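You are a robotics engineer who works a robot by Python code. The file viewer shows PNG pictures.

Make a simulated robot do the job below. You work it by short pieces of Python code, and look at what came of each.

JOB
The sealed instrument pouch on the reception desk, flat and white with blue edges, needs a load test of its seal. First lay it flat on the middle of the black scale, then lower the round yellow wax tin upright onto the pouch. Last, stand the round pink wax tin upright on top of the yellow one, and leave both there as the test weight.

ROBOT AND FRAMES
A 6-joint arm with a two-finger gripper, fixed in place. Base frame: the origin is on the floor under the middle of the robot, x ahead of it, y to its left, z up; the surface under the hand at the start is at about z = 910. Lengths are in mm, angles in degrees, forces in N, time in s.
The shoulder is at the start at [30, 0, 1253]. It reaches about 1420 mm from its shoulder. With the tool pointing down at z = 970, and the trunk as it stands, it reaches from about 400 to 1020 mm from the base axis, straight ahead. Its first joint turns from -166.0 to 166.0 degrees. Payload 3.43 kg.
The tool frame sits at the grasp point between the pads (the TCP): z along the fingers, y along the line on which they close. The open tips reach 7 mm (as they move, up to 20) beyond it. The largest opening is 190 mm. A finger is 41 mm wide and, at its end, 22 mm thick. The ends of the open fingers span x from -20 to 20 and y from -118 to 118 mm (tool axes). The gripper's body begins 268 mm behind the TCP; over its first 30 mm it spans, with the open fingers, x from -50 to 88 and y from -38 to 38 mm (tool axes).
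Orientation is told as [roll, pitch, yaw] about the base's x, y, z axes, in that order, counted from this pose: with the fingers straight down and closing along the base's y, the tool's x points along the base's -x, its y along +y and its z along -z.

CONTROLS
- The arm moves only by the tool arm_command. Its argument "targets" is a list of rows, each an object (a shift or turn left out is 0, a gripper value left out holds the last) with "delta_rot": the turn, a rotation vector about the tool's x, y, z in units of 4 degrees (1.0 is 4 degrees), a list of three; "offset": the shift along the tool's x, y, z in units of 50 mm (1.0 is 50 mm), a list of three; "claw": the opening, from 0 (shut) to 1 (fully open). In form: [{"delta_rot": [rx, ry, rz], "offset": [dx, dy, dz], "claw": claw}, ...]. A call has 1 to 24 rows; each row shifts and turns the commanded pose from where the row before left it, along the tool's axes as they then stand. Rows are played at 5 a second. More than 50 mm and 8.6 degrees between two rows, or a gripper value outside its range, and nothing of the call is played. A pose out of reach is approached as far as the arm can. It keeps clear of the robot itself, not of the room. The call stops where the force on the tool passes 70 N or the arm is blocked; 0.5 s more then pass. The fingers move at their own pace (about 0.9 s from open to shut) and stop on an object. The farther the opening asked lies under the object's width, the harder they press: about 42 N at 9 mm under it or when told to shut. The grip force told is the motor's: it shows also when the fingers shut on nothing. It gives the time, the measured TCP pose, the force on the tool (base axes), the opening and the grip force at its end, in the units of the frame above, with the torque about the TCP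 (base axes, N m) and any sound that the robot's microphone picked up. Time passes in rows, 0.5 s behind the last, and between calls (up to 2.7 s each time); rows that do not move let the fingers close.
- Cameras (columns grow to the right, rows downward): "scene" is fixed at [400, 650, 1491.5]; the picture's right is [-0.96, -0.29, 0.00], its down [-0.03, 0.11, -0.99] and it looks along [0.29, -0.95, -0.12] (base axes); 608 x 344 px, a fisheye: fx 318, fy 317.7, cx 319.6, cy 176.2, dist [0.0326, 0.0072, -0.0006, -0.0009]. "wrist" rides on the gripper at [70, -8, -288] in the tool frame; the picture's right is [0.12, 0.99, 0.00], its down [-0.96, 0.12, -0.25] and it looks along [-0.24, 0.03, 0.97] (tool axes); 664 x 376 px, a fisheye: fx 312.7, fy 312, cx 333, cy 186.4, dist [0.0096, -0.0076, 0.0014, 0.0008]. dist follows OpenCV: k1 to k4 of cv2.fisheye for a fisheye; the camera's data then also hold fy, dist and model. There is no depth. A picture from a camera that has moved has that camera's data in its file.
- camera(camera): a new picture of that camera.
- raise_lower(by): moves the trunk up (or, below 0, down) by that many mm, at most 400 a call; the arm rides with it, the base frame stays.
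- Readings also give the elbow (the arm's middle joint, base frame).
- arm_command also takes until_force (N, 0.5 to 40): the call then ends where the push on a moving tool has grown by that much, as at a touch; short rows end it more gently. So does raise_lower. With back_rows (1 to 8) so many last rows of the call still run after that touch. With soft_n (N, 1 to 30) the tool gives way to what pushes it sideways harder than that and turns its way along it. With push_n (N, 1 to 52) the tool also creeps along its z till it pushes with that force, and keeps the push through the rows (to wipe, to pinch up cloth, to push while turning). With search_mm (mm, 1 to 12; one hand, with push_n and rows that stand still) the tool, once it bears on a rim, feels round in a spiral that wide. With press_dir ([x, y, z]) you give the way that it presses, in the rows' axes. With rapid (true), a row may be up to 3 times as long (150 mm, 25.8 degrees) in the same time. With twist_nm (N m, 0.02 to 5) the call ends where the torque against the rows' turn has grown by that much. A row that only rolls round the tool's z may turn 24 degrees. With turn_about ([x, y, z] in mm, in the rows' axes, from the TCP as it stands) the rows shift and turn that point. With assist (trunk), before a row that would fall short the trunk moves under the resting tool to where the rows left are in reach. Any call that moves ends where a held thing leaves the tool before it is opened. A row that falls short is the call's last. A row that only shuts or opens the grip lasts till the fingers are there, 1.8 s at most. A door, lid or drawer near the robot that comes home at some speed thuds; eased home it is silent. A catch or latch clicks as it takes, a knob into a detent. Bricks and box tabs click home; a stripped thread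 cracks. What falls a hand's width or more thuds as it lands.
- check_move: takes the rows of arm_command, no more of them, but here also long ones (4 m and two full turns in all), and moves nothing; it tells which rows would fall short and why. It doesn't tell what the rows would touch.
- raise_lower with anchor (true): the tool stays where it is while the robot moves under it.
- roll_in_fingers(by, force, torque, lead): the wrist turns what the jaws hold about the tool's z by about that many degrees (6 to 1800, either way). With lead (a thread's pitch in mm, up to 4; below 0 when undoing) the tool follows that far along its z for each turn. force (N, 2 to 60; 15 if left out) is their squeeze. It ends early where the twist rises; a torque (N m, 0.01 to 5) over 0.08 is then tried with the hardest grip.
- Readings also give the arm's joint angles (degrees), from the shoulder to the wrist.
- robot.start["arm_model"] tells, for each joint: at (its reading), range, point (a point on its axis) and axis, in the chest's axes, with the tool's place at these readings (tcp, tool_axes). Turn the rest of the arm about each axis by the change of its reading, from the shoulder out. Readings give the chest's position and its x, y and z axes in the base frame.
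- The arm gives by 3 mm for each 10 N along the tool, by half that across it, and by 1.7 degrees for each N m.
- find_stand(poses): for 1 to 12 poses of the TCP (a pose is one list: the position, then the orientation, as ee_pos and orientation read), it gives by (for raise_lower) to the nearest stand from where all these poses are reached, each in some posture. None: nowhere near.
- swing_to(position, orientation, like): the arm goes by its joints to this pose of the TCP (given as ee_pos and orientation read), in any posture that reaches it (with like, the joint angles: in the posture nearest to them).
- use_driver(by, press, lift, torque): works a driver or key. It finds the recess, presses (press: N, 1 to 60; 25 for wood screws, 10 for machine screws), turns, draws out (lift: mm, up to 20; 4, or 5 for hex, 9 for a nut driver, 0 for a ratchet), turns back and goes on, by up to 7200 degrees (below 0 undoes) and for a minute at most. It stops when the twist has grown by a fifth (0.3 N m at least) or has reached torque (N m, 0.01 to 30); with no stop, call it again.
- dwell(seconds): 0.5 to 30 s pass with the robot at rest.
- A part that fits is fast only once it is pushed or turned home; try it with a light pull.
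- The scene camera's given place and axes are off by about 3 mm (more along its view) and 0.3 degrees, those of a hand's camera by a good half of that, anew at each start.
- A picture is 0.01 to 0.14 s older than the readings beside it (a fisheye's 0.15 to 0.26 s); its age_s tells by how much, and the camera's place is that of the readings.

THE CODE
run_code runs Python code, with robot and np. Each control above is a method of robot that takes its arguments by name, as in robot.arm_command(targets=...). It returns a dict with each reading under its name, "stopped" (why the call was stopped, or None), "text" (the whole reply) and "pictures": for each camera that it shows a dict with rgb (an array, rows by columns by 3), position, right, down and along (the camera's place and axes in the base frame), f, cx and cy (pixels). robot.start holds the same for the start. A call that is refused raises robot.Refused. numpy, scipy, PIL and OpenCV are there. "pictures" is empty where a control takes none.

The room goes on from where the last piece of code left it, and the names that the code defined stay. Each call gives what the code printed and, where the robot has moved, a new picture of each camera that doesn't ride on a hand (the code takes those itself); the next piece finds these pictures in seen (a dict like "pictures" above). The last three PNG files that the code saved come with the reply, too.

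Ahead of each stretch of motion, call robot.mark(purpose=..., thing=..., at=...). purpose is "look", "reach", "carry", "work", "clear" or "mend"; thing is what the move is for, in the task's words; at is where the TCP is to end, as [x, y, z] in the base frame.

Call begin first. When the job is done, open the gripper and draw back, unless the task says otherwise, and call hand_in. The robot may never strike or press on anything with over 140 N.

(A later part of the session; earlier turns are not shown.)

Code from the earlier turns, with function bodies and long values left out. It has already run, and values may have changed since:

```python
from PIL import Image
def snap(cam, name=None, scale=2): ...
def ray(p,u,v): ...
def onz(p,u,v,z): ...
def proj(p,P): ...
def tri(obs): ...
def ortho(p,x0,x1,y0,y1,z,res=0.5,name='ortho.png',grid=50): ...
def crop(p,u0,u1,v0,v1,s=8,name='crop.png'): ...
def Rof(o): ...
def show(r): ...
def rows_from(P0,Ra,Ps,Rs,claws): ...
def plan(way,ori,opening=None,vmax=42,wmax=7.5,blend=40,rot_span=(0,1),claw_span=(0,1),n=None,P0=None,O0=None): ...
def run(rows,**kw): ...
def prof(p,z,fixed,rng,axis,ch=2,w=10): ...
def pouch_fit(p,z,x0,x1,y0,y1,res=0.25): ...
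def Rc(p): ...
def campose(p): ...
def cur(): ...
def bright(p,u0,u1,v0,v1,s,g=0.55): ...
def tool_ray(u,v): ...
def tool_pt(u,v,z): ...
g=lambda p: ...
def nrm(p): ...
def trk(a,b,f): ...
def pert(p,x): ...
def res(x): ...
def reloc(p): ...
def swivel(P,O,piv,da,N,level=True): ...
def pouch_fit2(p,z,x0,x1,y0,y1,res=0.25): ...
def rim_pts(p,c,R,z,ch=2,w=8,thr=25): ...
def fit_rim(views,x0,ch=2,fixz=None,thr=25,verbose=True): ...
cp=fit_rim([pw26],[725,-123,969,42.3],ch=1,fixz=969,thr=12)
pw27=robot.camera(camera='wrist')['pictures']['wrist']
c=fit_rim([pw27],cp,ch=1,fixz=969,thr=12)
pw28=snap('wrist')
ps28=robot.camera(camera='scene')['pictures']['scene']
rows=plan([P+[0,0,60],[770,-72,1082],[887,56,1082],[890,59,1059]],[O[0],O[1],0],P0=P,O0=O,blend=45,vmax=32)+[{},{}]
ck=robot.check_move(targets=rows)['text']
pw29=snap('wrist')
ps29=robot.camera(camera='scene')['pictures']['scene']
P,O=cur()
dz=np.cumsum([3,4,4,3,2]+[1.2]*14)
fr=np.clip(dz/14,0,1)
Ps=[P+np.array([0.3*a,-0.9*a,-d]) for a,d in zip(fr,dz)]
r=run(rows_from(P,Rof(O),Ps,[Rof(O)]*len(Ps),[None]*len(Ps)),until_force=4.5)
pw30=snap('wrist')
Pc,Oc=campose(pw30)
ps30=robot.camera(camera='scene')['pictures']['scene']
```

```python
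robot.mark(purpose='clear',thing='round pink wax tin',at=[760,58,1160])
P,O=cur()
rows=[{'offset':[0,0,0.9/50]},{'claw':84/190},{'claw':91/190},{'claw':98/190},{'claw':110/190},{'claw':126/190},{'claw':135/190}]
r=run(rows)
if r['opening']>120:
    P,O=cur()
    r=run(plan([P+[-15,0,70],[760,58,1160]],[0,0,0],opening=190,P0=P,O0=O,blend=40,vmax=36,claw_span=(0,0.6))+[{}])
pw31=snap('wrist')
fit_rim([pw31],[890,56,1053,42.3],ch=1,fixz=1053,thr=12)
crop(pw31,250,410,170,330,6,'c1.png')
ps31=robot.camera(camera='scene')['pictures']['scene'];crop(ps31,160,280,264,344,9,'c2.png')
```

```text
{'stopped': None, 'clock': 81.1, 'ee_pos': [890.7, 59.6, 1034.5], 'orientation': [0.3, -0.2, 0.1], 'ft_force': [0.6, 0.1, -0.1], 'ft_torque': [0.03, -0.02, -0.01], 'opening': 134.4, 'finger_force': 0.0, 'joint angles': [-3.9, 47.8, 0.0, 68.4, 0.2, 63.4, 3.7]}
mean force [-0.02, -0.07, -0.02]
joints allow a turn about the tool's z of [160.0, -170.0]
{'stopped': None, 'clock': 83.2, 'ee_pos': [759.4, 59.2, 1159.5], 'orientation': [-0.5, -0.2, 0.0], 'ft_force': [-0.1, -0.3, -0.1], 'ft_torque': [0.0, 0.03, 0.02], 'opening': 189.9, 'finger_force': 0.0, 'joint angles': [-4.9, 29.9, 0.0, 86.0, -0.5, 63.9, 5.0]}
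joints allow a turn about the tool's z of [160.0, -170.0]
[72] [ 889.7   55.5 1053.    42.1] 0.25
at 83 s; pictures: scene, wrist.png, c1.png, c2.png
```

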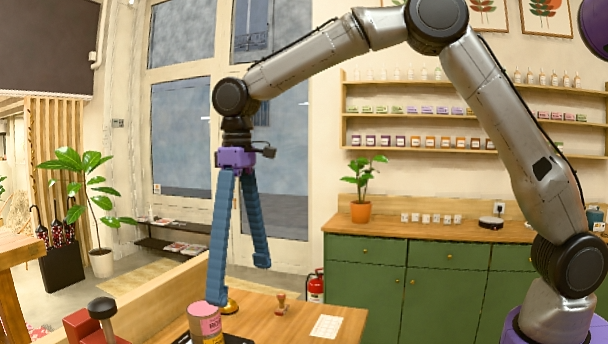

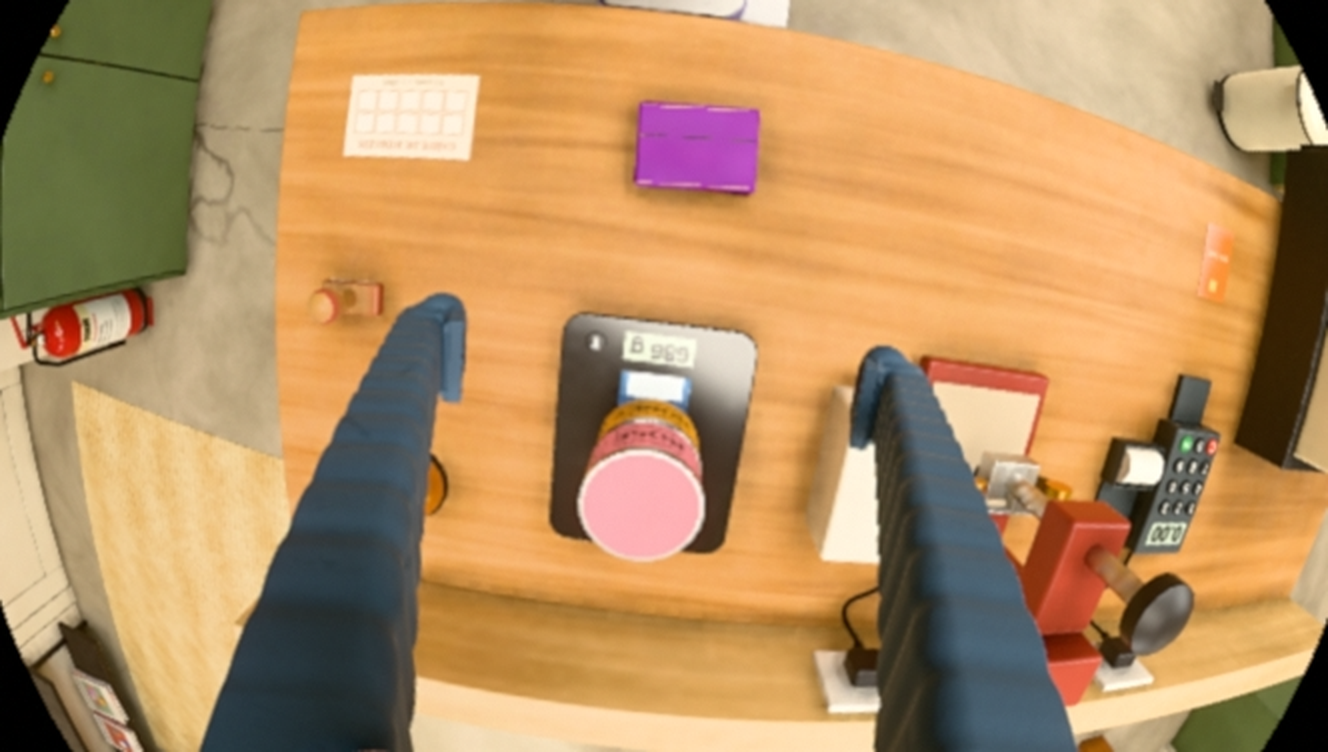

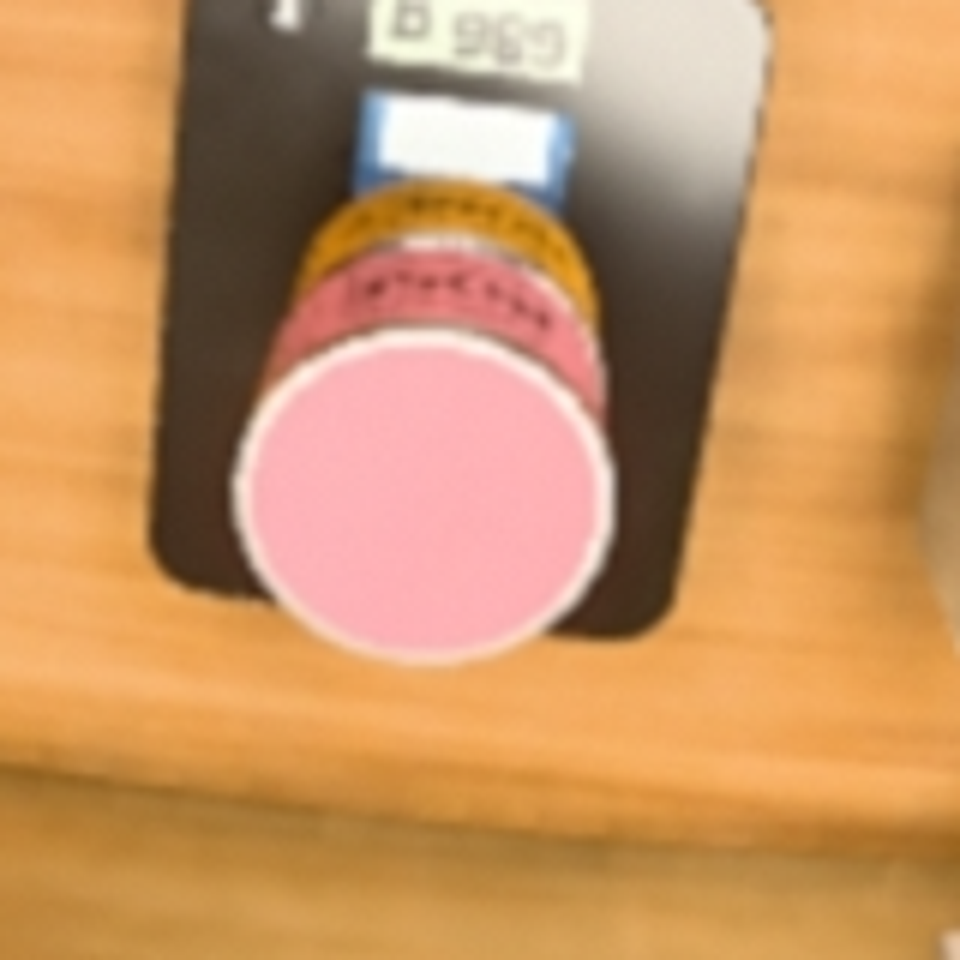

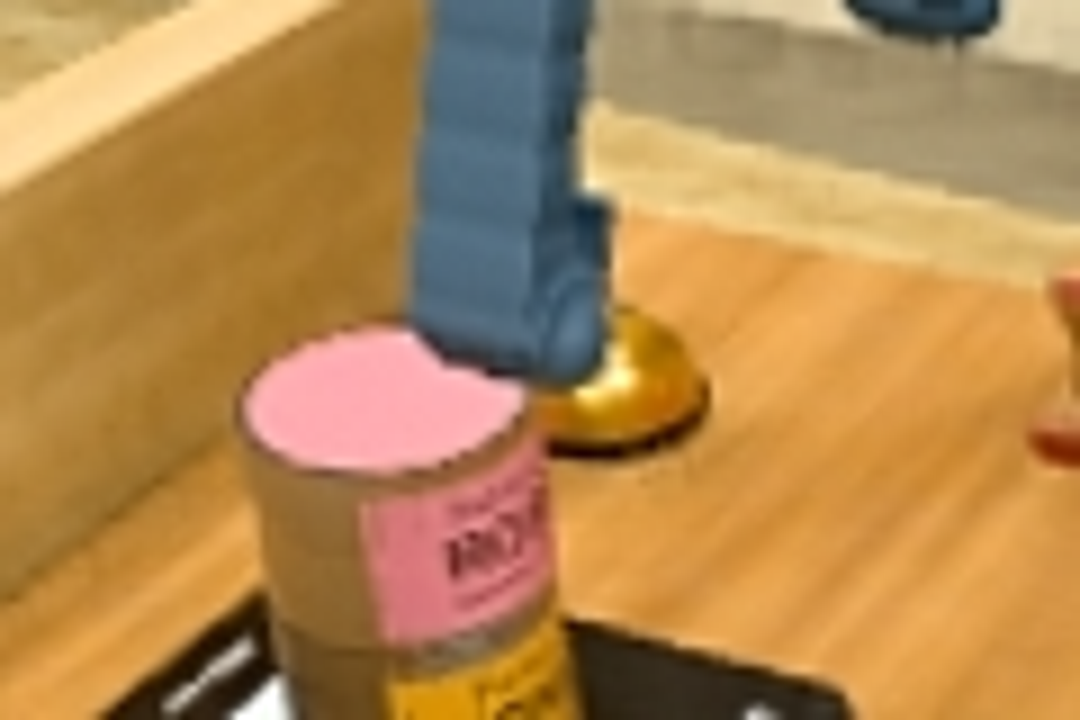

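Request:
hand_in()

```text
Handed in.
```

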